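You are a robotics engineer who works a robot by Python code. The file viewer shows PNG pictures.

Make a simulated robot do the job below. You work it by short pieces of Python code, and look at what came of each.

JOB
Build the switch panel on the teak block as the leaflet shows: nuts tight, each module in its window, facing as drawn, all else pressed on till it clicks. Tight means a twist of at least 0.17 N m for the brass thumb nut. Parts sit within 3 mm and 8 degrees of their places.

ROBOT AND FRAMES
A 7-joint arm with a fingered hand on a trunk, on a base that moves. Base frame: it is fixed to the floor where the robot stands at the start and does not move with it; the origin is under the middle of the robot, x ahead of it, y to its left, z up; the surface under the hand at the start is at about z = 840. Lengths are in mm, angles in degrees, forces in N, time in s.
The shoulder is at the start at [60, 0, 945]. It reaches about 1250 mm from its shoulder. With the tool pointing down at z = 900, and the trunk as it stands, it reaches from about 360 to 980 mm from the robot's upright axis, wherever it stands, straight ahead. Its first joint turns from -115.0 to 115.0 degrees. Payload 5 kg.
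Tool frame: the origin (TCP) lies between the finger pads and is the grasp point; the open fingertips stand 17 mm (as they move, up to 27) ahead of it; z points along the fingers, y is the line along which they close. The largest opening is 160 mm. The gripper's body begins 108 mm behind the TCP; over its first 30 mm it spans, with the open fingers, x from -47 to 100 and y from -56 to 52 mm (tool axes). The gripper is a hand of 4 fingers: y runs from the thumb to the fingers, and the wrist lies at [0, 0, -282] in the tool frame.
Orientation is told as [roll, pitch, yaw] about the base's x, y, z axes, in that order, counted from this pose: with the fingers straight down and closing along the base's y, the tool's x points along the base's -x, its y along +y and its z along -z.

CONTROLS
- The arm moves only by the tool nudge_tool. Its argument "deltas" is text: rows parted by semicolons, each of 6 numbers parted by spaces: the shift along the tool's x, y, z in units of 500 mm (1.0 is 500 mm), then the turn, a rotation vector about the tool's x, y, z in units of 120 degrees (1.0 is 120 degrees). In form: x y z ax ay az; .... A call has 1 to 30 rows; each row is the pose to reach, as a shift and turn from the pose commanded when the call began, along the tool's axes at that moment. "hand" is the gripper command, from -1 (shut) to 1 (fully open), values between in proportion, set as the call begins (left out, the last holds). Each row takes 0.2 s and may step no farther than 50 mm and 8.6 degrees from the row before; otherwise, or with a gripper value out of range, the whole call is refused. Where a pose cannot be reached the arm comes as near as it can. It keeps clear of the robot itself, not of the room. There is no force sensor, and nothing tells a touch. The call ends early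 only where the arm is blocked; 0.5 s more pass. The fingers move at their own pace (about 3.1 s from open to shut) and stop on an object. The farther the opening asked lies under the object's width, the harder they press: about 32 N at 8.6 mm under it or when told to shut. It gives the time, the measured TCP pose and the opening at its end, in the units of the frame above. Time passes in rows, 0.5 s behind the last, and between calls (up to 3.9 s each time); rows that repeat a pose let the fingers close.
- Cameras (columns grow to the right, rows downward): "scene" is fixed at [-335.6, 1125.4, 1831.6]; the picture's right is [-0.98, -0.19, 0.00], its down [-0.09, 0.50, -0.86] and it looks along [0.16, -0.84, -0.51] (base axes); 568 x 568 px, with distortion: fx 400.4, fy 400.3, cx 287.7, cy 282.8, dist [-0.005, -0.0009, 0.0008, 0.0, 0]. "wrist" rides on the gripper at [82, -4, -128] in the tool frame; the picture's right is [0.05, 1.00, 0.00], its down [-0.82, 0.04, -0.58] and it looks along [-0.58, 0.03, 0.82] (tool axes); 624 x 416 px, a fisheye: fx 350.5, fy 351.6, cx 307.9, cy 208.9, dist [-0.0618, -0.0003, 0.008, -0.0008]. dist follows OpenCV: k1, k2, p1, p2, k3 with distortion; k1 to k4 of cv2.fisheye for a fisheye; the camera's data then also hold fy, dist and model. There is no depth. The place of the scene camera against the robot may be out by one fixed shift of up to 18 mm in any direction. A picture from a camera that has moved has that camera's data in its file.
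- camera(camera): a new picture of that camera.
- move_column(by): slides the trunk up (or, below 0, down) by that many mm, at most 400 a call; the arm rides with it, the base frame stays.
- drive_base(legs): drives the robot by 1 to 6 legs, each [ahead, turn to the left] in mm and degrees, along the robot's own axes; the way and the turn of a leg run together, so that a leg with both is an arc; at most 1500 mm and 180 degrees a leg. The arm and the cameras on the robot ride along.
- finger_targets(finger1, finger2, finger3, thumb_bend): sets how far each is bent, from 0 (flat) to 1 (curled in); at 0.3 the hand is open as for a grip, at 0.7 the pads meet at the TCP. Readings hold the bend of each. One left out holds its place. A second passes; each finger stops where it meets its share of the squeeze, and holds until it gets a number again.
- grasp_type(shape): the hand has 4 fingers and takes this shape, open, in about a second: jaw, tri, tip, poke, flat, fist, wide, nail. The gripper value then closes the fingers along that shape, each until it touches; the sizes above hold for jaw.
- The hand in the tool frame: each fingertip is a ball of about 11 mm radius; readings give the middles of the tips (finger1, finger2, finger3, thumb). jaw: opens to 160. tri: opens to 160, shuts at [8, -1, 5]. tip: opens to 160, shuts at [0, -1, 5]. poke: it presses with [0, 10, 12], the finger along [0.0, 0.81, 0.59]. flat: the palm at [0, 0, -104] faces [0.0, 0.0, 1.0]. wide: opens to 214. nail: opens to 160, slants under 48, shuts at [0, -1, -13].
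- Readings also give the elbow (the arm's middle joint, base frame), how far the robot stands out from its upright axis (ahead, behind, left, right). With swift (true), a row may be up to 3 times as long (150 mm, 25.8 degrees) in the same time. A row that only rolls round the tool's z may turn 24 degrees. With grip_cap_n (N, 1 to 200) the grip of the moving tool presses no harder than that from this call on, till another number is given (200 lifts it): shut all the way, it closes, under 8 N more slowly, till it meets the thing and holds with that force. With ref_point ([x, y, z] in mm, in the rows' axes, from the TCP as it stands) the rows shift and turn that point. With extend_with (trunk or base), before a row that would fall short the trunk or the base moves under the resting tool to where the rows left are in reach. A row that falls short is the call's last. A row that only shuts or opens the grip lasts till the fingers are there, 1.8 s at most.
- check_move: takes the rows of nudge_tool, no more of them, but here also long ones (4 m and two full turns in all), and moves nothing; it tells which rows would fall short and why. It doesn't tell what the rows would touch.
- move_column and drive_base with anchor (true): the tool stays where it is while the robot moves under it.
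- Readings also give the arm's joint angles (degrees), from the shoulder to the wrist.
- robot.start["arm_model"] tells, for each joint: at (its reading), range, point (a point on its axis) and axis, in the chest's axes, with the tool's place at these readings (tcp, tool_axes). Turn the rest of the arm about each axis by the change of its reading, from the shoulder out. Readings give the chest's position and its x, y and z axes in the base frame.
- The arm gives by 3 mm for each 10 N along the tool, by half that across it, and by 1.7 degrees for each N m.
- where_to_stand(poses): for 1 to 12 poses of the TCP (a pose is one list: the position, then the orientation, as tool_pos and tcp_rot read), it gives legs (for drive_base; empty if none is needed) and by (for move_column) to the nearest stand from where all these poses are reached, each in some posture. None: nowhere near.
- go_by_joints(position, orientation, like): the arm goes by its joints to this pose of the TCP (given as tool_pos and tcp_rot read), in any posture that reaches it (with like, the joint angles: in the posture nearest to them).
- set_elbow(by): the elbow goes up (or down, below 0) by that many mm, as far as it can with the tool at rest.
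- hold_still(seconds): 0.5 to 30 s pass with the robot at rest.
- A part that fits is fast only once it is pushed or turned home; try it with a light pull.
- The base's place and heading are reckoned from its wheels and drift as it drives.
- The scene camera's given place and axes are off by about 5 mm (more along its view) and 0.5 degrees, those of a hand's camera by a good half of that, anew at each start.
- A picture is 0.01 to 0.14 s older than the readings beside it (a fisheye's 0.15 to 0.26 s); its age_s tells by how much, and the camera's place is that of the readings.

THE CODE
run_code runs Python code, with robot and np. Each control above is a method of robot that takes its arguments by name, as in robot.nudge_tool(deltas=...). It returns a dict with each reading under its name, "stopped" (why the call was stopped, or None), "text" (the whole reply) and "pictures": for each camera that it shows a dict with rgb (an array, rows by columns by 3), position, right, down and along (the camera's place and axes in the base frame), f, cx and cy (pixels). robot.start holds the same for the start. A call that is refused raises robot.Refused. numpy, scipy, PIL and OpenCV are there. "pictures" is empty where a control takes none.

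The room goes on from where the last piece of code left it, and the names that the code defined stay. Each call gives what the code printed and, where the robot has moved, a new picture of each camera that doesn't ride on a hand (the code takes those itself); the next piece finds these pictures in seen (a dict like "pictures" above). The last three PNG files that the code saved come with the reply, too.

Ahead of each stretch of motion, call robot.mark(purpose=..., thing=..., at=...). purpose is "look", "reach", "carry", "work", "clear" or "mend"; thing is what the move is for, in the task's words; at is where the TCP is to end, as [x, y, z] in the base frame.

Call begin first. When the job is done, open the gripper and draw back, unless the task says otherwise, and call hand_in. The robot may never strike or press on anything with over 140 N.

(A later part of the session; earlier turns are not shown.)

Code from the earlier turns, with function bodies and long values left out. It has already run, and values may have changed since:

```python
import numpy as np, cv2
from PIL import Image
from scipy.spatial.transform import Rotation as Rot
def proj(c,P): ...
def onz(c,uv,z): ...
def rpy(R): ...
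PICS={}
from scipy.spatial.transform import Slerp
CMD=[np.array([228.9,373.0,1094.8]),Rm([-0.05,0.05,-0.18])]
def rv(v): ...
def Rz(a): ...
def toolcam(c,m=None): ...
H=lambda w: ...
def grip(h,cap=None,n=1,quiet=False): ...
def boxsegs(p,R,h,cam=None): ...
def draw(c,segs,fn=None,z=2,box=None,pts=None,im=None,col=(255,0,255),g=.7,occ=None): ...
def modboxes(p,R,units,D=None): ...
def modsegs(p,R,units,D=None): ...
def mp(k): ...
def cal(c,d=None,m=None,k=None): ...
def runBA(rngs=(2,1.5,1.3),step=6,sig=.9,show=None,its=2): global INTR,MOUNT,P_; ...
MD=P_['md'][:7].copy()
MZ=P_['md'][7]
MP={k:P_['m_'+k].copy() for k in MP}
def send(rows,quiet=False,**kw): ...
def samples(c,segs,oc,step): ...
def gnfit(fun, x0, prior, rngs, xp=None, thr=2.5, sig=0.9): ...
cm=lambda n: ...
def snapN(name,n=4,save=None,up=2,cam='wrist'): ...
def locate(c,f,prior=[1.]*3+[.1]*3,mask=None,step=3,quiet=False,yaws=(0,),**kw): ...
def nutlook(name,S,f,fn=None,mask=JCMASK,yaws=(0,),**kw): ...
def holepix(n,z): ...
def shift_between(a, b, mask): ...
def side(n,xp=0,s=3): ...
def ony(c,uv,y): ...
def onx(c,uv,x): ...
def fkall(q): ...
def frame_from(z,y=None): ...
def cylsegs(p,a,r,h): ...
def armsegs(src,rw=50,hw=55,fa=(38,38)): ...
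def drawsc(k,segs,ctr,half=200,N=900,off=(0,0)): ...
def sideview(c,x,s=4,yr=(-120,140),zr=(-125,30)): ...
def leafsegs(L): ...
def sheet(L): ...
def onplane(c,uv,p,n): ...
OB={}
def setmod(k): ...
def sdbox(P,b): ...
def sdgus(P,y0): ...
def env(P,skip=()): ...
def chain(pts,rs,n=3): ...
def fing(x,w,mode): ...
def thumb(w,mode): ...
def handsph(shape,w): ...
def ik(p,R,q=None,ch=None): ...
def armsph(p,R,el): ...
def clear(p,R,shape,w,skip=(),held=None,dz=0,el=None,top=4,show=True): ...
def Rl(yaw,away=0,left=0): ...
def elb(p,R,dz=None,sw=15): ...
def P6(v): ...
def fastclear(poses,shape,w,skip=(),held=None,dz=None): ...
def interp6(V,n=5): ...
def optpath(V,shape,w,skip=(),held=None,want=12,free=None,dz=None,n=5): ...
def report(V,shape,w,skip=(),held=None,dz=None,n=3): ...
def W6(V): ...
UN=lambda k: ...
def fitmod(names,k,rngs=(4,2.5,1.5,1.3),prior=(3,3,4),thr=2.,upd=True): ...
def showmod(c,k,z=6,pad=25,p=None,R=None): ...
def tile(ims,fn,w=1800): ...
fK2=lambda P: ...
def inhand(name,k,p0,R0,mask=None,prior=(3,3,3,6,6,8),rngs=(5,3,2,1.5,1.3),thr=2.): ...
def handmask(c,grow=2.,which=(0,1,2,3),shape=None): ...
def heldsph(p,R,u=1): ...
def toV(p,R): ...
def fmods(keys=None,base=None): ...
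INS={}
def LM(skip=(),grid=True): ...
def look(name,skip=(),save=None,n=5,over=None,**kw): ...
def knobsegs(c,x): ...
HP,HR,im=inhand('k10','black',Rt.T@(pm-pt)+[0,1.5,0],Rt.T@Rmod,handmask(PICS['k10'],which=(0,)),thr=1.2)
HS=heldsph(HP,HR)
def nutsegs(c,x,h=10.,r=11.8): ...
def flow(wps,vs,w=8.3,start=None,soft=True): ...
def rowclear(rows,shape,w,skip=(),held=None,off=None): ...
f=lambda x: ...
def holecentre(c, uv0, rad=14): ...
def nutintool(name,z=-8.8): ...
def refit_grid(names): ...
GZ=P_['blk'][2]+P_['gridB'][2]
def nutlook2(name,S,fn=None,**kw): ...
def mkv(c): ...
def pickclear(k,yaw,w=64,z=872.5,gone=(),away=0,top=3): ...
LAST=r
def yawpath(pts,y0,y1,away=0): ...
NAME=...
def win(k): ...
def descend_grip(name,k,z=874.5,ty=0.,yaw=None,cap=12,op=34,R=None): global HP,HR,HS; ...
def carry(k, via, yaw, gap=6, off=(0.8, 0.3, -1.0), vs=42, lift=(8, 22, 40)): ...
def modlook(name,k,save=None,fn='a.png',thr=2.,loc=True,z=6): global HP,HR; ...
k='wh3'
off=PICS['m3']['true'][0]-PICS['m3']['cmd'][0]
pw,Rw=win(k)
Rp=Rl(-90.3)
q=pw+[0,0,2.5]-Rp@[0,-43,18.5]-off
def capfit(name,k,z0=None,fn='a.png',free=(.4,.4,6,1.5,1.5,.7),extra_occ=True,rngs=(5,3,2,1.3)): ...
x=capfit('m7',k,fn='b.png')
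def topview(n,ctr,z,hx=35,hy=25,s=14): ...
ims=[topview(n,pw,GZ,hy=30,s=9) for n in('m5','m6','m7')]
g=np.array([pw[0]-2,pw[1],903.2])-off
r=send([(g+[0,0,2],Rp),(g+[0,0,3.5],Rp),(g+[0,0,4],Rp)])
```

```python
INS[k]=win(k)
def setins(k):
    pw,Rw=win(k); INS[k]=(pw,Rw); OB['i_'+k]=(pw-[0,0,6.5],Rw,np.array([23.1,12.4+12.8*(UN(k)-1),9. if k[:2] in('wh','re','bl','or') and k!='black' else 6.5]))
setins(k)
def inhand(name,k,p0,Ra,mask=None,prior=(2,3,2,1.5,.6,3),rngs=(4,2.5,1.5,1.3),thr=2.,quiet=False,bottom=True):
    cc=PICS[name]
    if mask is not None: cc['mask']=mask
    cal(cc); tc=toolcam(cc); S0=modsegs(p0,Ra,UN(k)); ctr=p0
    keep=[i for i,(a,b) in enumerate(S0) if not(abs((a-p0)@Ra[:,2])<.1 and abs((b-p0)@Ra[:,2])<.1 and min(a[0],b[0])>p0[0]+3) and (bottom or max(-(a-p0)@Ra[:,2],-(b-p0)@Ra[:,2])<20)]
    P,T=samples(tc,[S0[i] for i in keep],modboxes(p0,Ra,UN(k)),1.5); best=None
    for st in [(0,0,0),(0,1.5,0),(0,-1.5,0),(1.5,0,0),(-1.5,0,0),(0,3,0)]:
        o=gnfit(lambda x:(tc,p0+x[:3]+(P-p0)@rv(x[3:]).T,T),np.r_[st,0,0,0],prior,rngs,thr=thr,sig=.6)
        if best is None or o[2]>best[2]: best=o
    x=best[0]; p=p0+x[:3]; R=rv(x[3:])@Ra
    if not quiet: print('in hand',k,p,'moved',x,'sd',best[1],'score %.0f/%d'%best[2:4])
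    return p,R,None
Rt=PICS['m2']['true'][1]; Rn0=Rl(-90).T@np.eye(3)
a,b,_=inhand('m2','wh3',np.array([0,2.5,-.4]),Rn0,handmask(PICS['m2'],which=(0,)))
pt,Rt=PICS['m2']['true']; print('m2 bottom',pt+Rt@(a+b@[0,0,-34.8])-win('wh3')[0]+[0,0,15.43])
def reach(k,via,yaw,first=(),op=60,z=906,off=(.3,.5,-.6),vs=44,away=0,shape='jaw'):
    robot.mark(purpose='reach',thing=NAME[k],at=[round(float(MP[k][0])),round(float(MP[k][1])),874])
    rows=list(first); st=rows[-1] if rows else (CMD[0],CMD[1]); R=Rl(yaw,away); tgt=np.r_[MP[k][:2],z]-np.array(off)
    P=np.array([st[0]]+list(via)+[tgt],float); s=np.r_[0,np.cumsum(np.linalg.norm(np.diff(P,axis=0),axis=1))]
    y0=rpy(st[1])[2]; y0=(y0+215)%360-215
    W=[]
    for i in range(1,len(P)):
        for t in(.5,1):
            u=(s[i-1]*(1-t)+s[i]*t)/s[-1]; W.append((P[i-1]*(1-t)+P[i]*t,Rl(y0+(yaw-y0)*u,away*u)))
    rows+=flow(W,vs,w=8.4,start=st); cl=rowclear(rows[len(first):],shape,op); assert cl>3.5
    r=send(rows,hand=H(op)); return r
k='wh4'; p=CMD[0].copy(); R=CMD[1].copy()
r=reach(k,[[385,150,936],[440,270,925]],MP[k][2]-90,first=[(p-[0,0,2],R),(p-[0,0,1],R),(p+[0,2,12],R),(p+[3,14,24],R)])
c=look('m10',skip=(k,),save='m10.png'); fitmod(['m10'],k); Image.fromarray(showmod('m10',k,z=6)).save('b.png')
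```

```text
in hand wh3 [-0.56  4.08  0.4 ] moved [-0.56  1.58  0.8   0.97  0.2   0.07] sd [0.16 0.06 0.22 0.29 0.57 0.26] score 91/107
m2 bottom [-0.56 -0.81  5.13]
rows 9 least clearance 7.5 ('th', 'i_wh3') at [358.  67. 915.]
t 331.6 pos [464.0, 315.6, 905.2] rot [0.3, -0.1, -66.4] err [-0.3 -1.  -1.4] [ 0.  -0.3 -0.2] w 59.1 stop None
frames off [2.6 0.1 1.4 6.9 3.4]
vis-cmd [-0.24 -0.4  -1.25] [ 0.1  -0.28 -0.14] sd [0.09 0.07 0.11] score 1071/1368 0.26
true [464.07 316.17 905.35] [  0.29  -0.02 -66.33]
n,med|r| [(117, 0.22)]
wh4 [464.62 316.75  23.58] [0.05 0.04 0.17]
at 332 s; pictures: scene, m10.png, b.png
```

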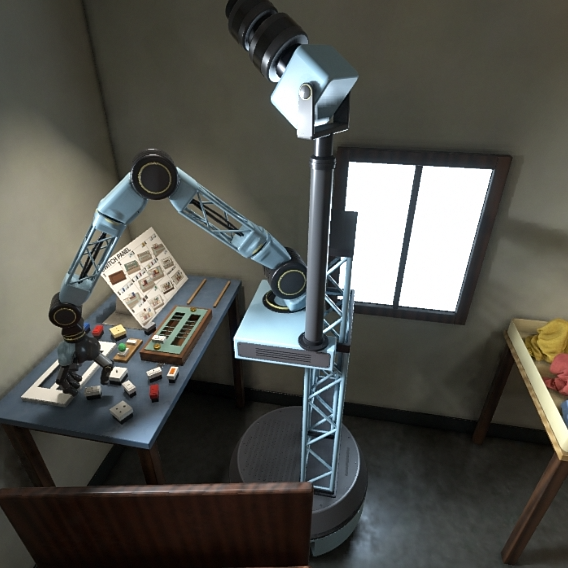

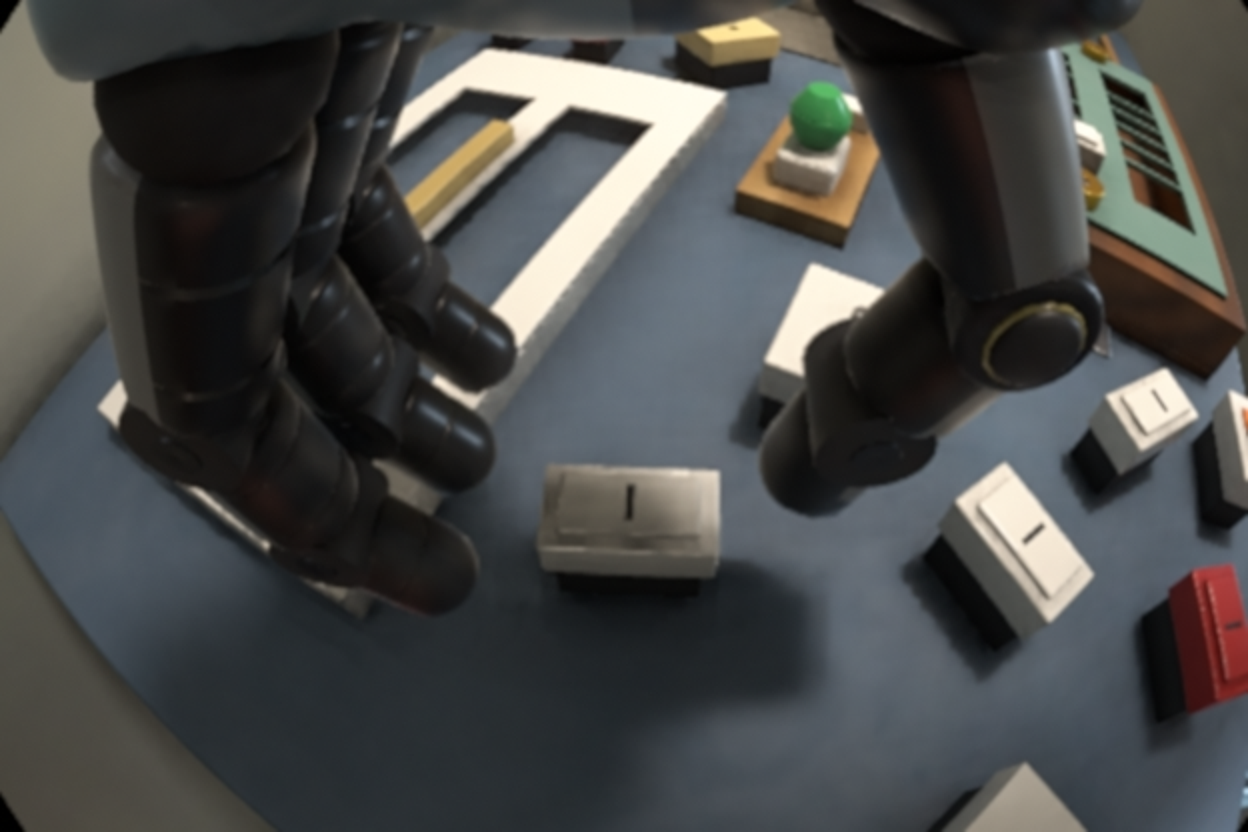

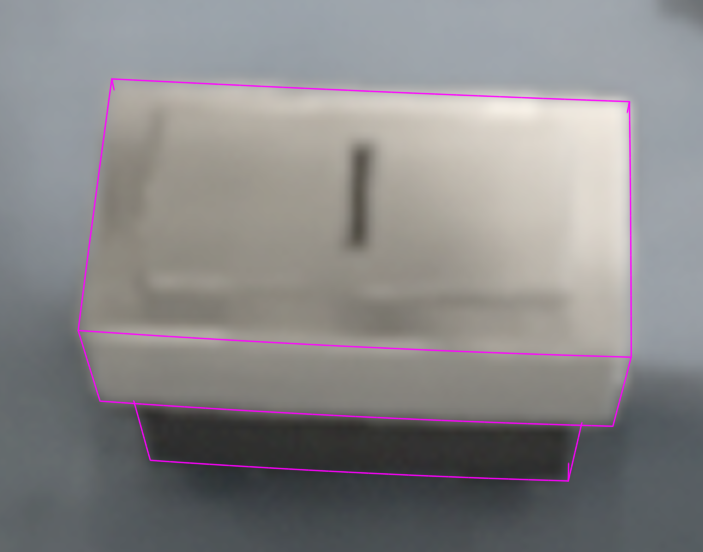

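```python
def descend_grip(name,k,z=874.5,ty=0.,yaw=None,R=None,bend=(.64,.65)):
    global HP,HR,HS,LAST
    pt,Rt=PICS[name]['true']; off=pt-CMD[0]; pm,Rmod=mp(k)
    if R is None:
        R=CMD[1].copy(); y=rpy(R)[2]; R=Rz(((MP[k][2]-y)%180-90) if yaw is None else (yaw-y+180)%360-180)@R
    tgt=np.r_[MP[k][:2],z]-R@[0,ty,0]; tgt[2]=z; q=tgt-off; p=CMD[0].copy()
    mid=np.r_[q[:2],min(p[2]-4,q[2]+24)]
    r=send(flow([(mid,R),(q,R)],[14,11]),grip_cap_n=14)
    r=robot.finger_targets(finger2=bend[0],thumb_bend=bend[1]); LAST=r; print('t',r['clock'],r['fingertips'],r['bend'],r['gripper_width'],r['tool_pos'])
    HP,HR=R.T@(pm-tgt)+[0,1.5,-.3],R.T@Rmod; HS=heldsph(HP,HR,UN(k)); return r
def carry(k,via,yaw,gap=22,off=(0,.2,-1.),vs=42,lift=(8,22,40),top=9):
    pw,Rw=win(k); R=Rw@HR.T
    if abs((rpy(R)[2]-yaw+180)%360-180)>90: R=Rz(180)@R
    tgt=pw+[0,0,MD[5]+gap]-R@HP-np.array(off); p=CMD[0].copy(); Ra=CMD[1].copy()
    robot.mark(purpose='carry',thing=NAME[k],at=[round(float(v)) for v in tgt-[0,0,gap+14]])
    rows=[(p+[0,0,z],Ra) for z in lift]; P=np.array([rows[-1][0]]+list(via)+[tgt+[0,0,top]],float)
    s=np.r_[0,np.cumsum(np.linalg.norm(np.diff(P,axis=0),axis=1))]; sl_=Slerp([0,s[-1]],Rot.from_matrix([Ra,R]))
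    W=[(P[i],sl_(s[i]).as_matrix()) for i in range(1,len(P))]+[(tgt,R)]
    fl=flow(W,[vs]*(len(W)-1)+[9],w=8.4,start=rows[-1]); rows+=fl
    MP.pop(k,None); OB.pop(k,None)
    cl=rowclear(rows[1:],'jaw',56,skip=('table',),held=HS); return rows,cl
r=descend_grip('m10',k)
print(r['text'][-400:])
snapN('m11',4,save='m11.png')
```

```text
t 332.9 pos [463.4, 316.5, 874.5] rot [0.2, -0.1, -66.4] err [-1.5 -0.7 -1.2] [-0.  -0.2  0. ] w 59.1 stop None
t 334.2 [[30.3, 39.9, 6.4], [-0.2, 38.9, 7.9], [-29.6, 40.9, 5.5], [-0.2, -25.2, 5.4]] [0.55, 0.56, 0.55, 0.65] 57.5 [465.0, 316.3, 874.6]
.9, 6.4], [-0.2, 38.9, 7.9], [-29.6, 40.9, 5.5], [-0.2, -25.2, 5.4]]
joint angles: [-26.8, 43.8, 2.8, 104.6, -4.0, 31.5, 8.4]
elbow: [223.7, 170.0, 1527.2]
trunk travel left (down, up): [-550.0, 440.0]
robot x, y, heading: [-176.1, -0.4, -0.2]
stands out: [728.0, 310.0, 418.0, 350.0]
chest position: [-170.3, 1.2, 1195.1]
chest axes: [[1.0, -0.0032, 0.0], [0.0032, 1.0, -0.0002], [0.0, 0.0002, 1.0]]
frames off [0.8 0.8 0.5 2. ]
at 334 s; pictures: scene, m11.png
```

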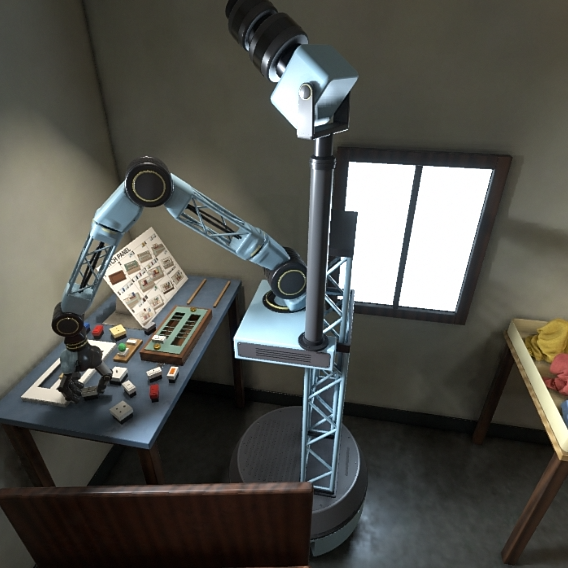

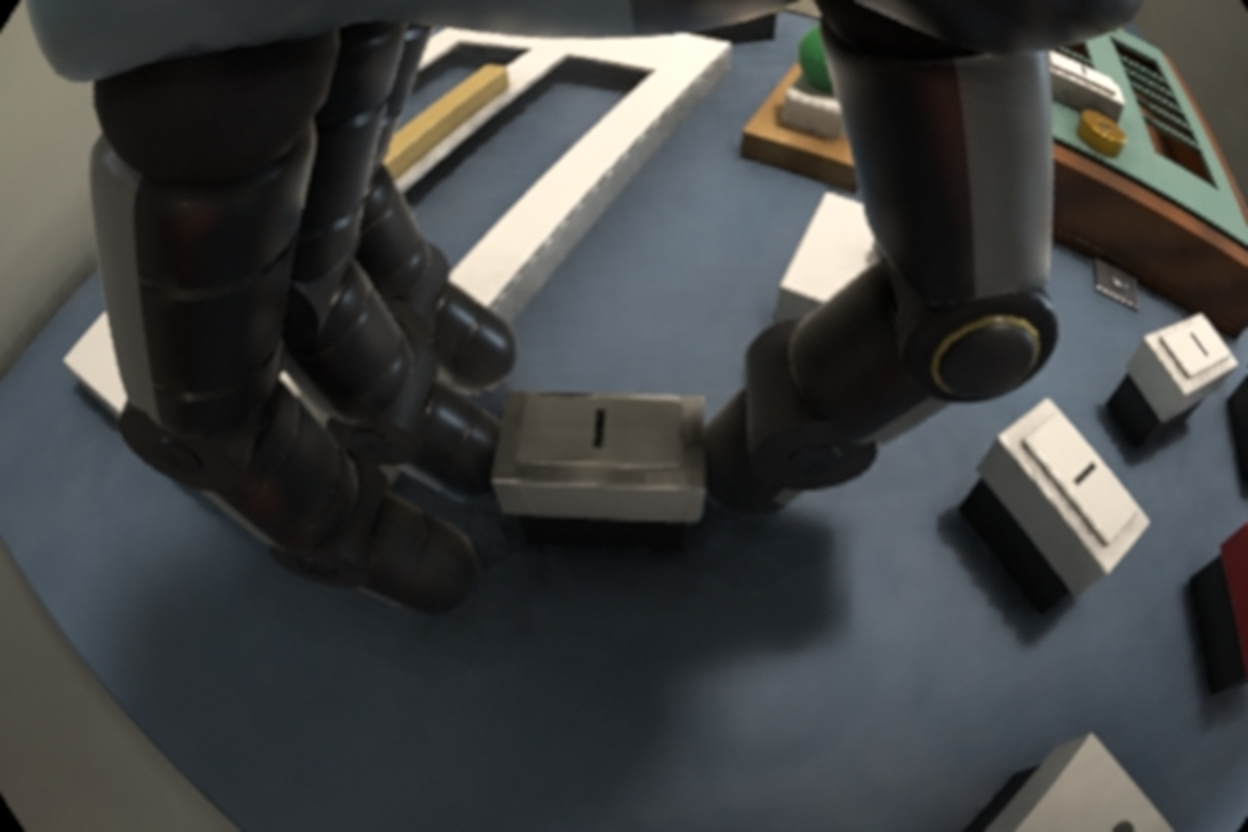

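```python
HP,HR,_=inhand('m11',k,HP+[0,5,0],HR,handmask(PICS['m11'],which=(0,),shape='jaw')); HS=heldsph(HP,HR)
rows,cl=carry(k,[[445,270,945],[372,110,952]],-90); assert cl>4
r=send(rows); print(r['fingertips'])
r=robot.finger_targets(finger1=.49,finger3=.49); LAST=r; print(r['fingertips'],r['bend'])
pm,Rmod,pw,Rw=modlook('m12',k,save='m12.png')
```

```text
in hand wh4 [-1.28  7.17  1.46] moved [-1.28  0.67  0.93  1.56  0.78  0.13] sd [0.15 0.06 0.21 0.3  0.3  0.23] score 109/126
rows 13 least clearance 6.9 ('held', 'i_wh3') at [350.  32. 940.]
t 337.5 pos [349.0, 31.9, 941.5] rot [1.4, -1.0, -90.3] err [ 0.  -0.4  0.4] [-0.2  0.2 -0.1] w 53.7 stop None
[[30.3, 39.9, 6.4], [-0.6, 42.3, 8.5], [-29.6, 40.9, 5.5], [-0.1, -21.2, 3.9]]
[[30.6, 52.2, 6.3], [-0.6, 37.8, 7.1], [-30.7, 51.2, 6.0], [-0.2, -25.9, 4.7]] [0.49, 0.56, 0.49, 0.64]
frames off [1.  0.7 5.  5.1 3.1 1. ]
in hand wh4 [-1.63  6.67  2.36] moved [-0.35 -0.5   0.9  -1.18  0.08 -0.13] sd [0.15 0.06 0.2  0.23 0.25 0.21] score 126/151
vis-cmd [-0.53  0.87 -0.23] [-0.14  0.24 -0.22] sd [0.06 0.07 0.07] score 881/1088 0.22
top-win [-1.02  0.28 41.22] bottom-win xy [-0.46  0.24] bottom over grid 21.8 angles [-0.07 -0.93 -0.07]
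at 338 s; pictures: scene, m12.png, a.png
```

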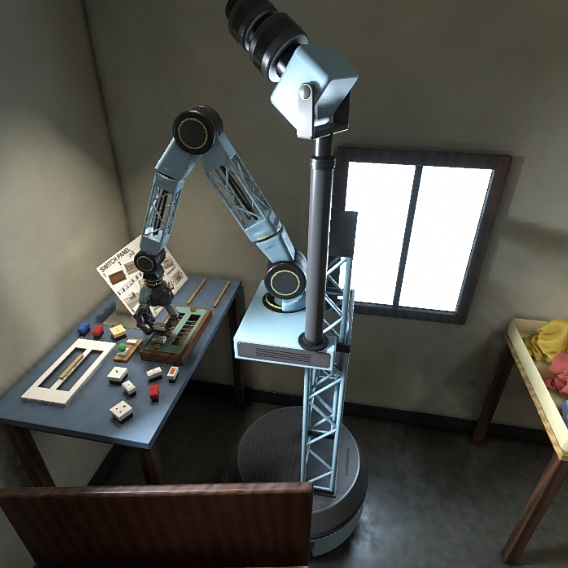

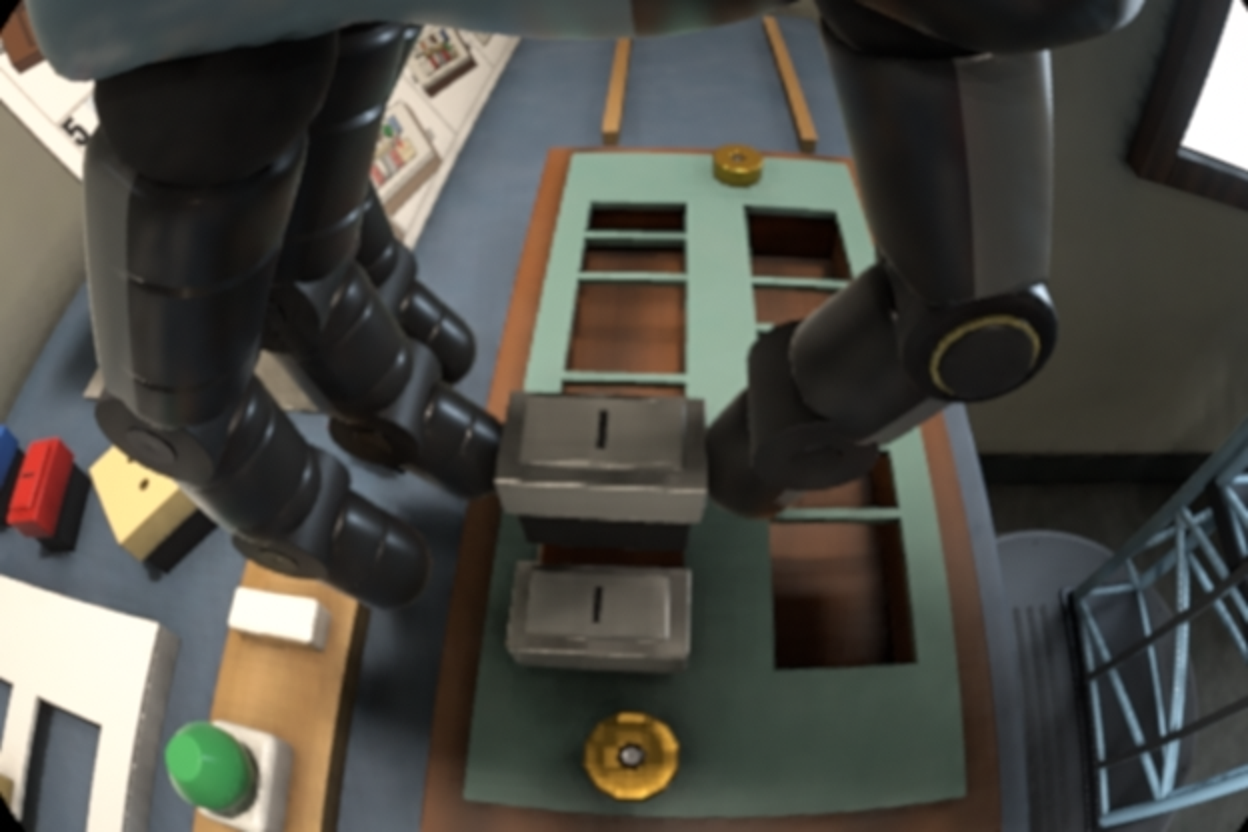

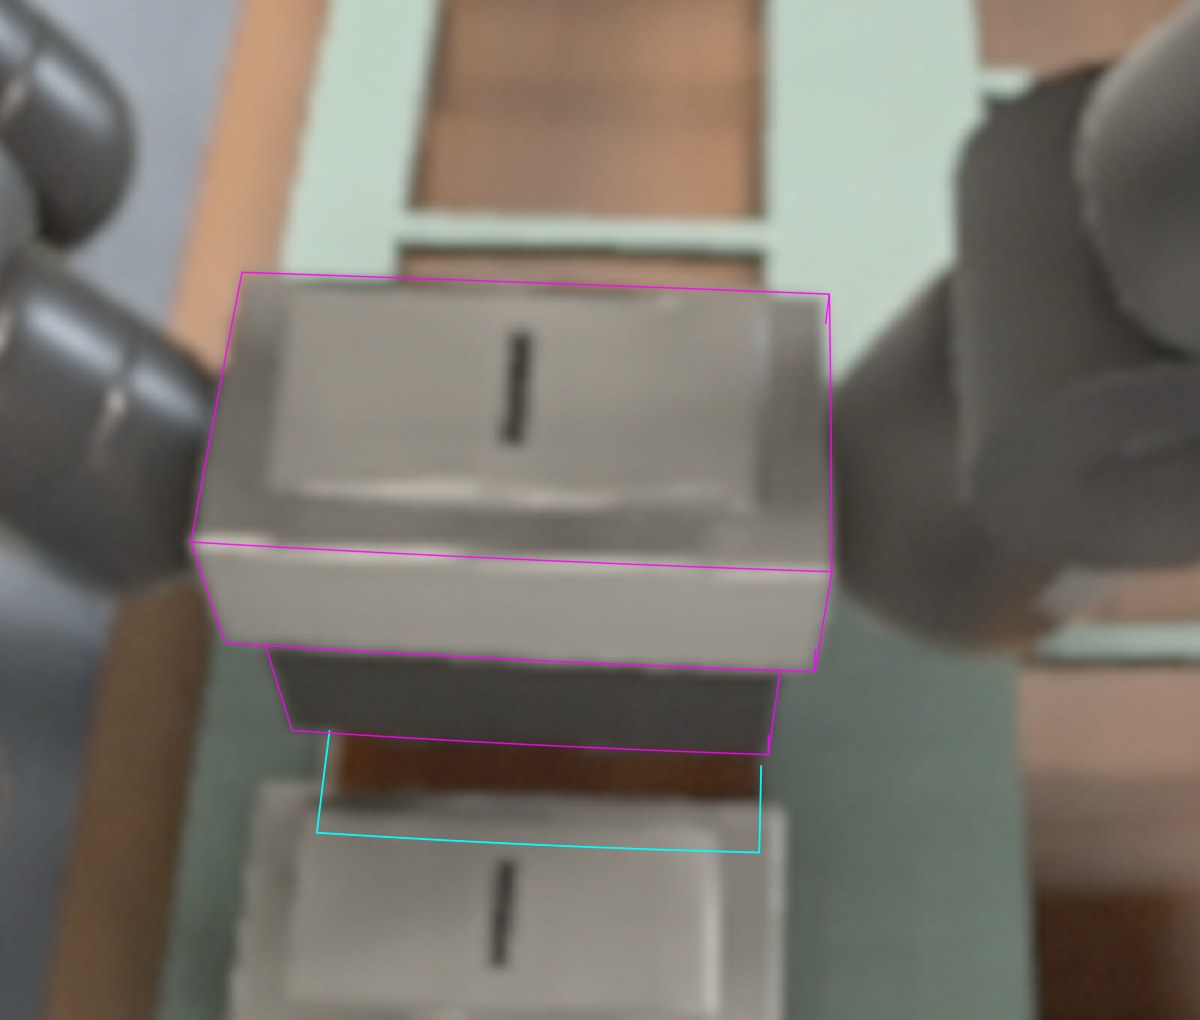

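```python
def anchor(name,k,guess):
    # pose in hand while the module still stands on the table
    cc=PICS[name]; cc['shape']='jaw'; tc=toolcam(cc); m=handmask(cc).astype(np.uint8)
    cv2.fillConvexPoly(m,cv2.convexHull(proj(tc,np.array(modsegs(*guess,UN(k))).reshape(-1,3)).astype(np.int32)),1); m=cv2.dilate(m,np.ones((5,5),np.uint8))>0
    locate(cc,LM(skip=(k,)),mask=m); pt,Rt=cc['true']; pm=pt+Rt@guess[0]; Rm_=Rt@guess[1]; yw=np.degrees(np.arctan2(Rm_[1,0],Rm_[0,0]))
    p0_=Rt.T@(np.r_[pm[:2],MZ]-pt); Ra=Rt.T@Rz(yw)
    p,R,_=inhand(name,k,p0_,Ra,handmask(cc,which=(0,)),prior=(2,4,.05,.05,.05,3)); print('tcp',pt); return p,R
a,b=anchor('m11',k,(HP,HR))
a2,b2,_=inhand('m12',k,a,b,handmask(PICS['m12'],which=(0,)),prior=(1,3,.1,1.,.5,2))
pt,Rt=PICS['m12']['true']; print('bottom',pt+Rt@(a2+b2@[0,0,-34.8])-pw+[0,0,15.43],'top',pt+Rt@a2-pw)
def dash(name,z,uv0):
    cc=PICS[name]; tc=toolcam(cc); im=cc['rgb'].astype(float).mean(2); u,v=np.round(uv0).astype(int); sub=im[v-15:v+16,u-6:u+7]; w=np.clip(np.median(sub)-sub-.3*(np.median(sub)-sub.min()),0,None)
    Y,X=np.mgrid[v-15:v+16,u-6:u+7]; uv=np.array([(w*X).sum(),(w*Y).sum()])/w.sum(); return uv,onz(tc,uv,z)[0]
for n in('m2','m3','m11','m12'): print(n,dash(n,-1.7,proj(toolcam(PICS[n]),[[-.5,4 if n in('m2','m3') else 7,-1.7]])[0]))
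for n in('m8','m9'):
    pt,Rt=PICS[n]['true']; q_=Rt.T@(win('wh3')[0]+[0,0,2.5]-pt); uv,_=dash(n,0,proj(toolcam(PICS[n]),q_)[0]); print(n,onz(cal(PICS[n]),uv,899.95)-win('wh3')[0])
pt,Rt=PICS['m12']['true']; q_=Rt.T@(win('wh3')[0]+[0,0,2.5]-pt); uv,_=dash('m12',0,proj(toolcam(PICS['m12']),q_)[0]); print(onz(cal(PICS['m12']),uv,899.95)-win('wh3')[0])
```

```text
vis-cmd [-1.06  0.37 -0.99] [-0.04 -0.3   0.14] sd [0.09 0.08 0.1 ] score 659/860 0.30
in hand wh4 [-1.03  7.06  1.15] moved [ 0.6   0.39  0.02  0.01  0.01 -0.45] sd [0.05 0.05 0.05 0.05 0.05 0.19] score 99/132
tcp [463.81 317.52 874.76]
in hand wh4 [-0.94  6.56  1.27] moved [ 0.09 -0.51  0.13  0.19  0.23  0.83] sd [0.09 0.06 0.09 0.23 0.23 0.22] score 111/144
bottom [-0.63  0.66 22.93] top [-1.15  0.99 42.29]
m2 (array([316.92, 200.54]), array([-1.23,  4.36, -1.7 ]))
m3 (array([314.19, 200.92]), array([-1.49,  3.19, -1.7 ]))
m11 (array([323.72, 201.15]), array([-1.39,  7.35, -1.7 ]))
m12 (array([322.23, 200.44]), array([-1.05,  6.67, -1.7 ]))
m8 [[ 0.39 -0.86  2.5 ]]
m9 [[ 0.84 -1.06  2.5 ]]
[[ 0.99 -1.26  2.5 ]]
at 338 s; pictures: none, as the robot has not moved
```

```python
g_old=P_['gridB'].copy(); keepINS=dict(INS); INS.clear()
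for names in (['q3','q4','q5'],['q7','q8'],['m2','m5','m12'],['q6']):
    P_['gridB']=g_old.copy(); refit_grid(names)
P_['gridB']=g_old.copy(); refit_grid(['q7','q8','m2','m5','m12','q6']); INS.update(keepINS)
c=cal(PICS['m2']); pw1=win('wh3')[0]
im=topview('m2',[340,-20],GZ,hx=50,hy=100,s=9); 
for kk in range(-3,5):
    for s_ in(-1.72,1.72):
        g=P_['blk'][:4]+P_['gridB']; yy=g[1]+kk*25.6+s_-34*np.radians(-g[3]); v=int((yy+20+100)*9); cv2.line(im,(150,v),(250,v),(255,0,255),1)
im2=topview('q8',[340,-20],GZ,hx=50,hy=100,s=9)
for kk in range(-3,5):
    for s_ in(-1.72,1.72):
        yy=g[1]+kk*25.6+s_-34*np.radians(-g[3]); v=int((yy+20+100)*9); cv2.line(im2,(150,v),(250,v),(255,0,255),1)
tile([im,im2],'a.png',w=2000)
```

```text
n,med|r| [(576, 0.21), (574, 0.2), (576, 0.2)]
gridB [-0.06 -0.69  3.77 -0.33] -> [-0.15 -0.53  3.75 -0.31] [0.04 0.06 0.07 0.02]
q3 [-0.05  0.06  0.05 -0.01 -0.01 -0.  ]
q4 [-0.04 -0.01  0.04 -0.01 -0.    0.  ]
q5 [-0.01 -0.02 -0.03  0.03  0.02  0.01]
n,med|r| [(536, 0.2), (532, 0.21)]
gridB [-0.06 -0.69  3.77 -0.33] -> [-0.12 -0.46  3.88 -0.38] [0.05 0.08 0.08 0.03]
q7 [-0.12  0.12  0.15 -0.02 -0.01 -0.03]
q8 [-0.11  0.11  0.16 -0.04 -0.01 -0.02]
n,med|r| [(645, 0.22), (640, 0.26), (663, 0.22)]
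gridB [-0.06 -0.69  3.77 -0.33] -> [-0.21 -1.27  3.52 -0.35] [0.04 0.07 0.06 0.02]
m2 [-0.06 -0.26  0.02  0.03  0.    0.  ]
m5 [-0.04 -0.31 -0.    0.04  0.    0.02]
m12 [-0.05 -0.43 -0.05  0.03  0.01  0.01]
n,med|r| [(282, 0.12)]
gridB [-0.06 -0.69  3.77 -0.33] -> [-0.31 -0.52  3.63 -0.33] [0.13 0.09 0.1  0.05]
q6 [-0.16  0.15  0.01 -0.03 -0.11  0.03]
n,med|r| [(532, 0.2), (533, 0.23), (649, 0.23), (641, 0.27), (669, 0.22), (282, 0.13)]
gridB [-0.06 -0.69  3.77 -0.33] -> [-0.2  -0.75  3.77 -0.39] [0.03 0.04 0.04 0.01]
q7 [-0.07 -0.27 -0.05 -0.02 -0.06  0.01]
q8 [-0.09 -0.14 -0.1  -0.03 -0.05  0.01]
m2 [ 0.04  0.31  0.04 -0.04  0.01 -0.04]
m5 [ 0.04  0.32  0.06 -0.03  0.01 -0.05]
m12 [ 0.05  0.44  0.1  -0.04  0.02 -0.05]
q6 [-0.02 -0.18 -0.02  0.05 -0.02 -0.04]
at 338 s; pictures: a.png
```

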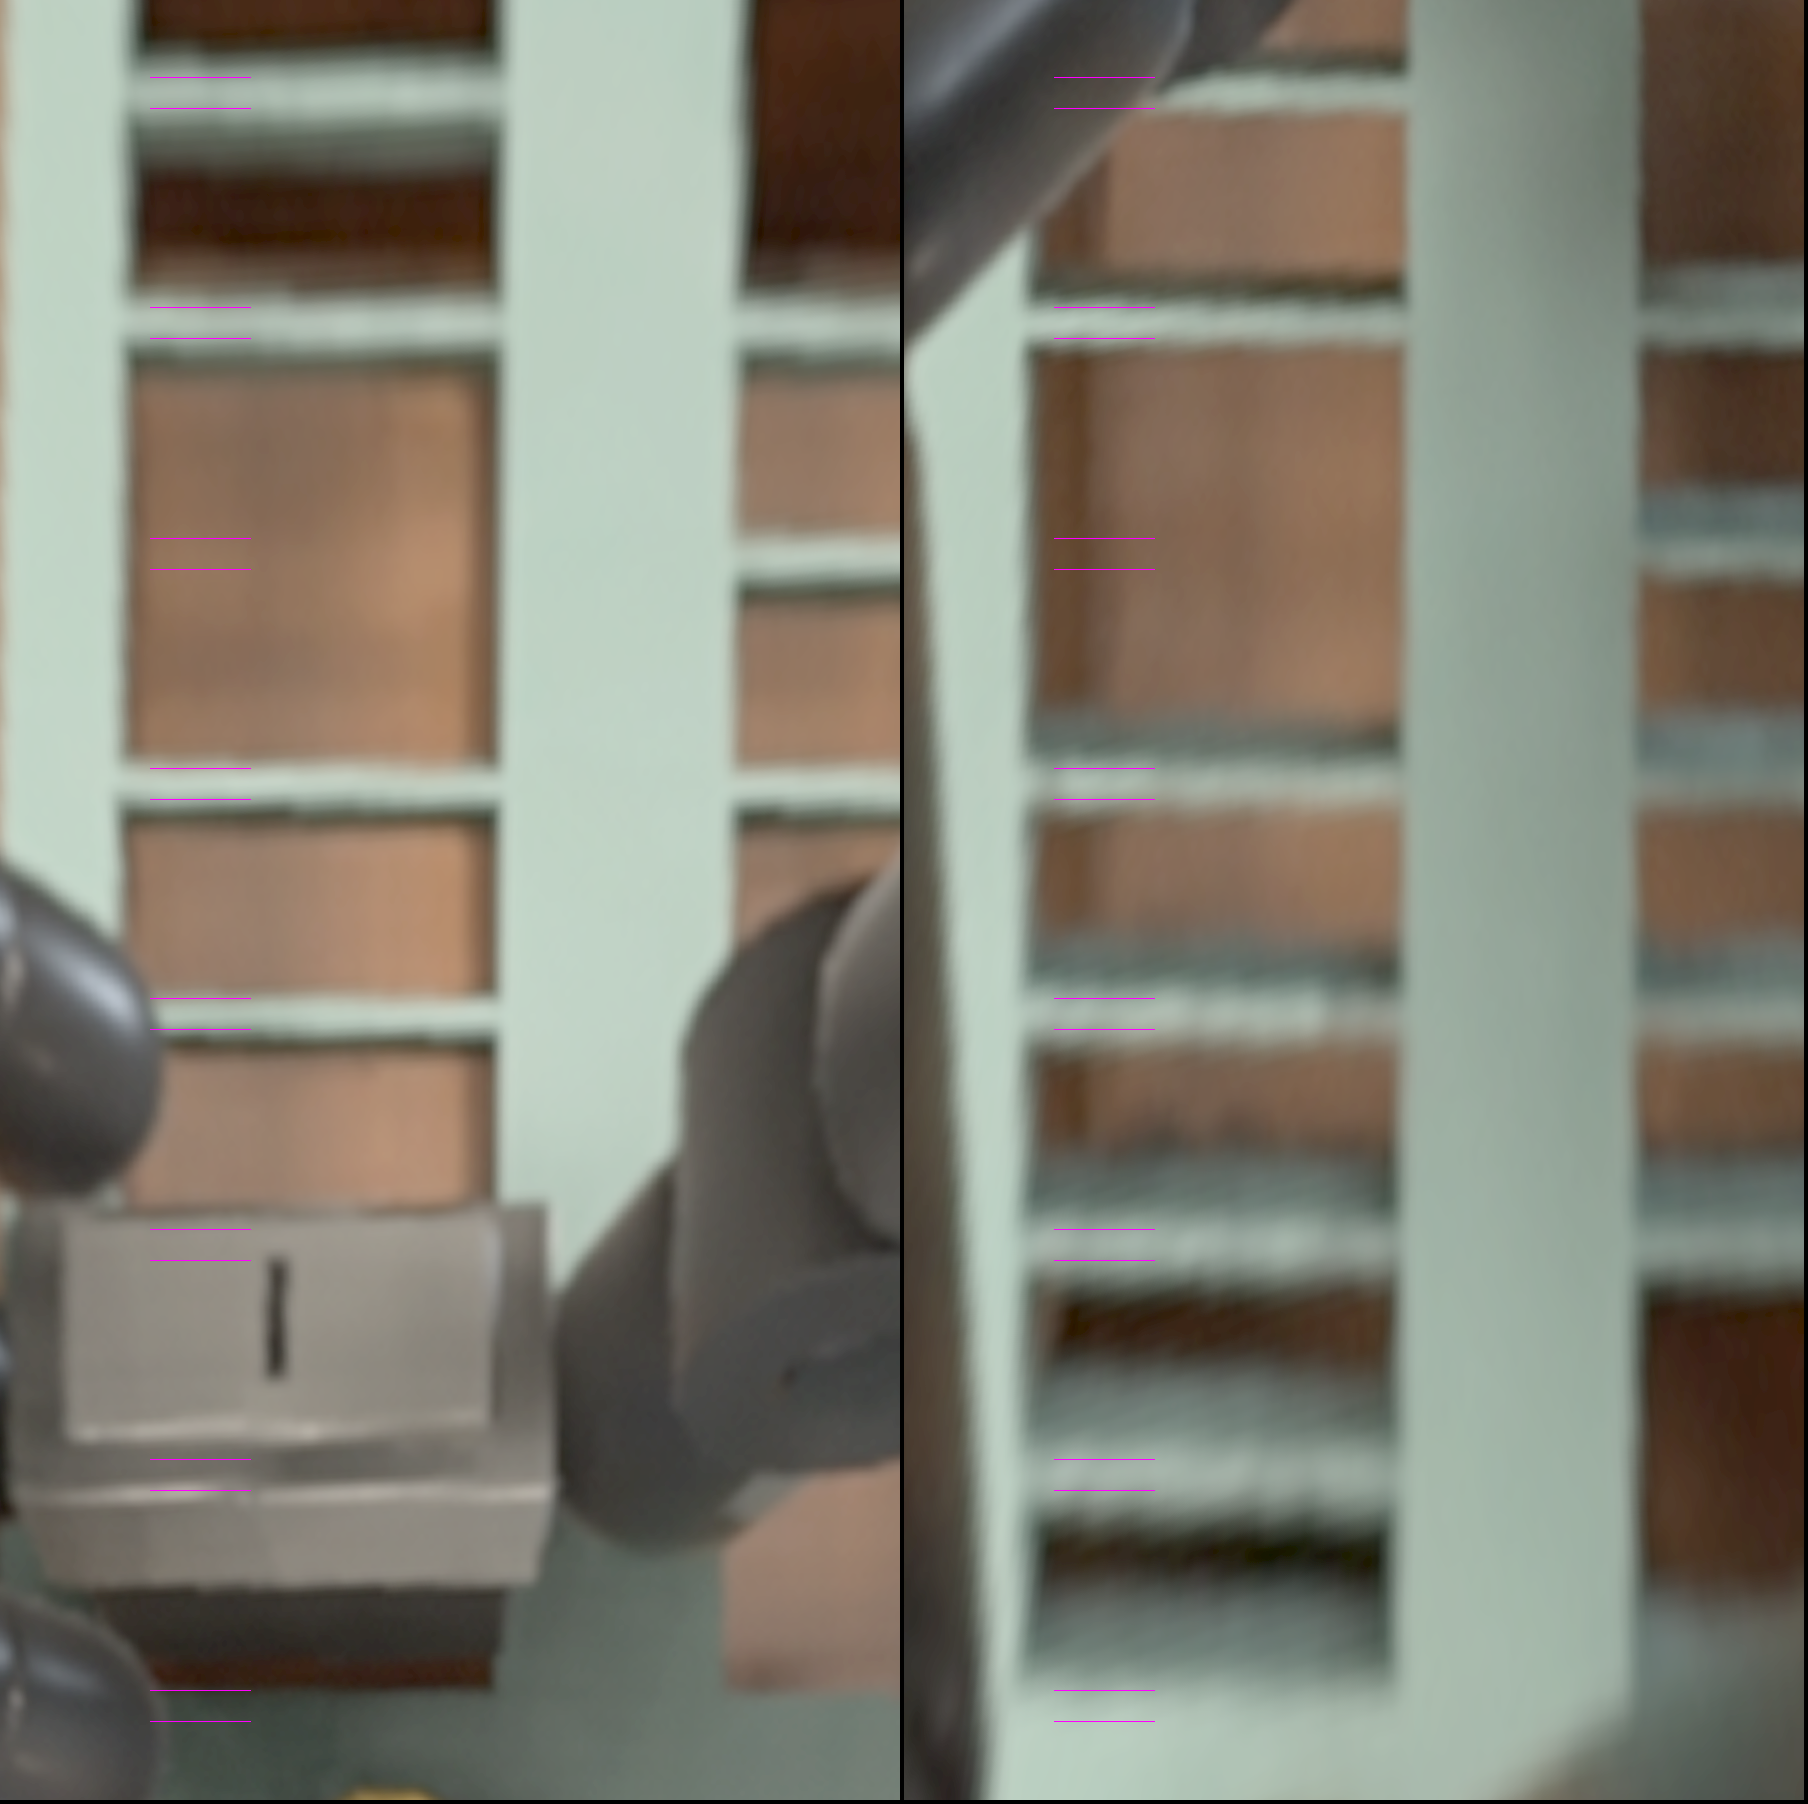

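```python
setins('wh3'); GZ=P_['blk'][2]+P_['gridB'][2]
HP,HR=a2,b2
def modlook(name,k,save=None,fn='a.png',thr=2.,z=5,bottom=True,prior=(1,3,.15,1.,.5,2),snap_=True):
    global HP,HR
    if snap_: cc=snapN(name,6,save=save); cc['shape']=LAST['shape']
    cc=PICS[name]; cal(cc)
    HP,HR,_=inhand(name,k,HP,HR,handmask(cc,which=(0,)),thr=thr,prior=prior,bottom=bottom)
    m=handmask(cc).astype(np.uint8); tc=toolcam(cc)
    cv2.fillConvexPoly(m,cv2.convexHull(proj(tc,np.array(modsegs(HP,HR,UN(k))).reshape(-1,3)).astype(np.int32)),1); m=cv2.dilate(m,np.ones((5,5),np.uint8))>0
    c=locate(cc,LM(skip=tuple(INS)) if False else LM(),mask=m); pt,Rt=cc['true']; pm=pt+Rt@HP; Rmod=Rt@HR; pw,Rw=win(k)
    if (Rw.T@Rmod)[0,0]<0: Rw=Rw@Rz(180)
    bot=pm+Rmod@[0,0,-MD[2]-MD[5]]; a=np.degrees(Rot.from_matrix(Rmod@Rw.T).as_rotvec())
    print('top-win',pm-pw,'bottom-win xy',(bot-pw)[:2],'bottom over grid %.1f'%(bot[2]-GZ),'angles',a)
    if fn:
        ws=[q for q in boxsegs(pw-[0,0,MD[2]],Rw,[21.2,11.05+12.8*(UN(k)-1),0]) if np.linalg.norm(q[0]-q[1])>1]; oc=modboxes(pm,Rmod,UN(k))+[modboxes(*v,UN(j))[0] for j,v in INS.items()]
        i2=draw(c,ws,None,z=z,col=(0,255,255),g=.55,occ=oc); draw(c,modsegs(pm,Rmod,UN(k)),fn,z=z,im=i2,box=(430,270,830,660),occ=oc)
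    return dict(pm=pm,Rm=Rmod,pw=pw,Rw=Rw,bot=bot,ang=a,e=(bot-pw)[:2],gap=bot[2]-GZ)
def lower(o,gap,aim=(0,0),v=7,rot=True):
    # put the module's foot on the aim and lower it till its foot is gap mm over the grid
    p=CMD[0].copy(); R=CMD[1].copy(); a=o['ang']*([.5,.7,1] if rot else 0); dR=rv(-a); foot=o['bot']-(o['pm']-CMD[1]@HP)
    d=np.r_[np.array(aim)-o['e'],0]-(dR@foot-foot)*[1,1,0]; dz=gap-o['gap']; R2=dR@R
    n=max(2,int(np.ceil(abs(dz)/v))); first=min(abs(dz)/n*.6,max(o['gap']-1.5,.5))
    zs=np.r_[-first,np.linspace(-first,dz+.5,n+1)[1:],dz]
    return send([(p+d+[0,0,z],R2) for z in zs])
o=modlook('m12',k,snap_=False,fn=None)
r=lower(o,3,aim=(0,-.2))
o=modlook('m13',k,bottom=False)
```

```text
in hand wh4 [-1.1   6.57  1.53] moved [-0.16  0.01  0.25 -0.08  0.12 -0.09] sd [0.1  0.06 0.12 0.23 0.23 0.22] score 117/148
vis-cmd [-0.6   0.86 -0.22] [-0.15  0.24 -0.24] sd [0.06 0.07 0.07] score 883/1074 0.23
top-win [-1.13  0.9  42.06] bottom-win xy [-0.55  0.64] bottom over grid 22.7 angles [-0.42 -0.95 -0.33]
t 339.8 pos [349.3, 29.5, 919.6] rot [0.7, -0.5, -89.7] err [-0.6 -1.8 -1.8] [0.1 0.2 0.1] w 64.0 stop None
frames off [2.6 4.6 1.9 1.3 2.3 1.5]
in hand wh4 [-1.67  9.65  1.5 ] moved [-0.57  3.08 -0.03  0.93 -0.   -2.8 ] sd [0.12 0.14 0.14 0.75 0.49 0.47] score 56/72
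vis-cmd [-0.96 -0.08 -0.75] [ 0.    0.23 -0.  ] sd [0.05 0.06 0.07] score 762/944 0.22
top-win [ 2.55 -1.55 21.83] bottom-win xy [ 2.14 -1.61] bottom over grid 2.4 angles [-0.08  0.67  3.02]
at 340 s; pictures: scene, a.png
```

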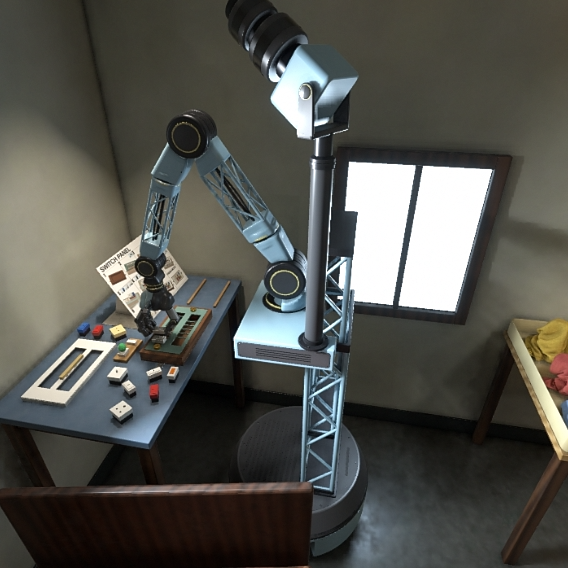

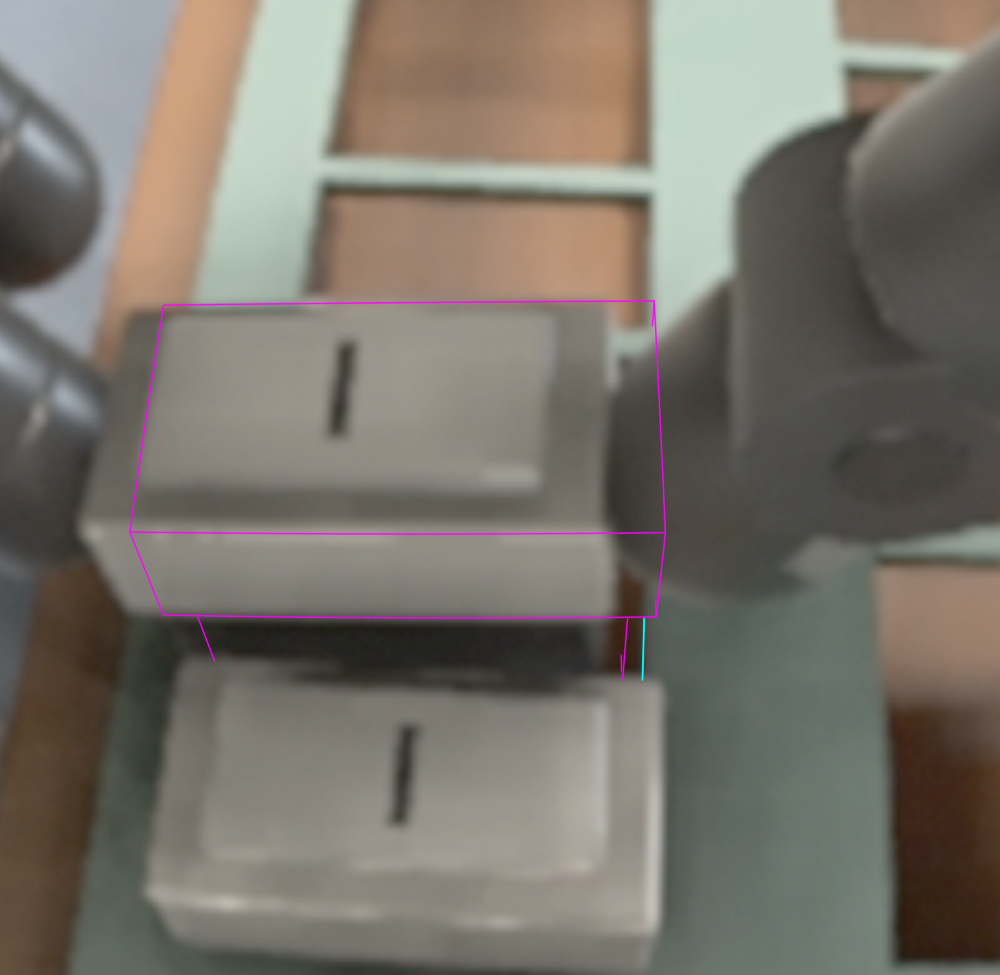

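```python
print(LAST['fingertips'],LAST['bend'],LAST['gripper_width']); print(PICS['m13']['fingertips'],PICS['m13']['bend'])
HP=HP+[0,4,0]
o=modlook('m14',k,bottom=False,save='m14.png',prior=(1,3,.15,2.,.5,3)); print(PICS['m14']['fingertips'],PICS['m14']['bend'])
```

```text
[[30.6, 52.2, 6.3], [-0.7, 42.9, 8.9], [-29.8, 53.2, 7.2], [0.0, -21.5, 3.8]] [0.49, 0.53, 0.49, 0.65] 64.0
[[30.6, 52.2, 6.3], [-0.7, 42.9, 8.9], [-29.8, 53.2, 7.2], [0.0, -21.5, 3.8]] [0.49, 0.53, 0.49, 0.65]
in hand wh4 [-1.45 14.29  1.48] moved [ 0.22  0.63 -0.02  4.64 -0.05  2.78] sd [0.12 0.06 0.13 0.42 0.47 0.28] score 87/103
vis-cmd [-0.96 -0.07 -0.75] [ 0.01  0.23 -0.  ] sd [0.05 0.06 0.07] score 766/943 0.21
top-win [ 7.18 -1.3  21.9 ] bottom-win xy [ 3.98 -1.29] bottom over grid 2.7 angles [0.03 5.28 0.2 ]
[[30.6, 52.2, 6.3], [-0.7, 42.9, 8.9], [-29.8, 53.2, 7.2], [0.0, -21.5, 3.8]] [0.49, 0.53, 0.49, 0.65]
at 340 s; pictures: m14.png, a.png
```

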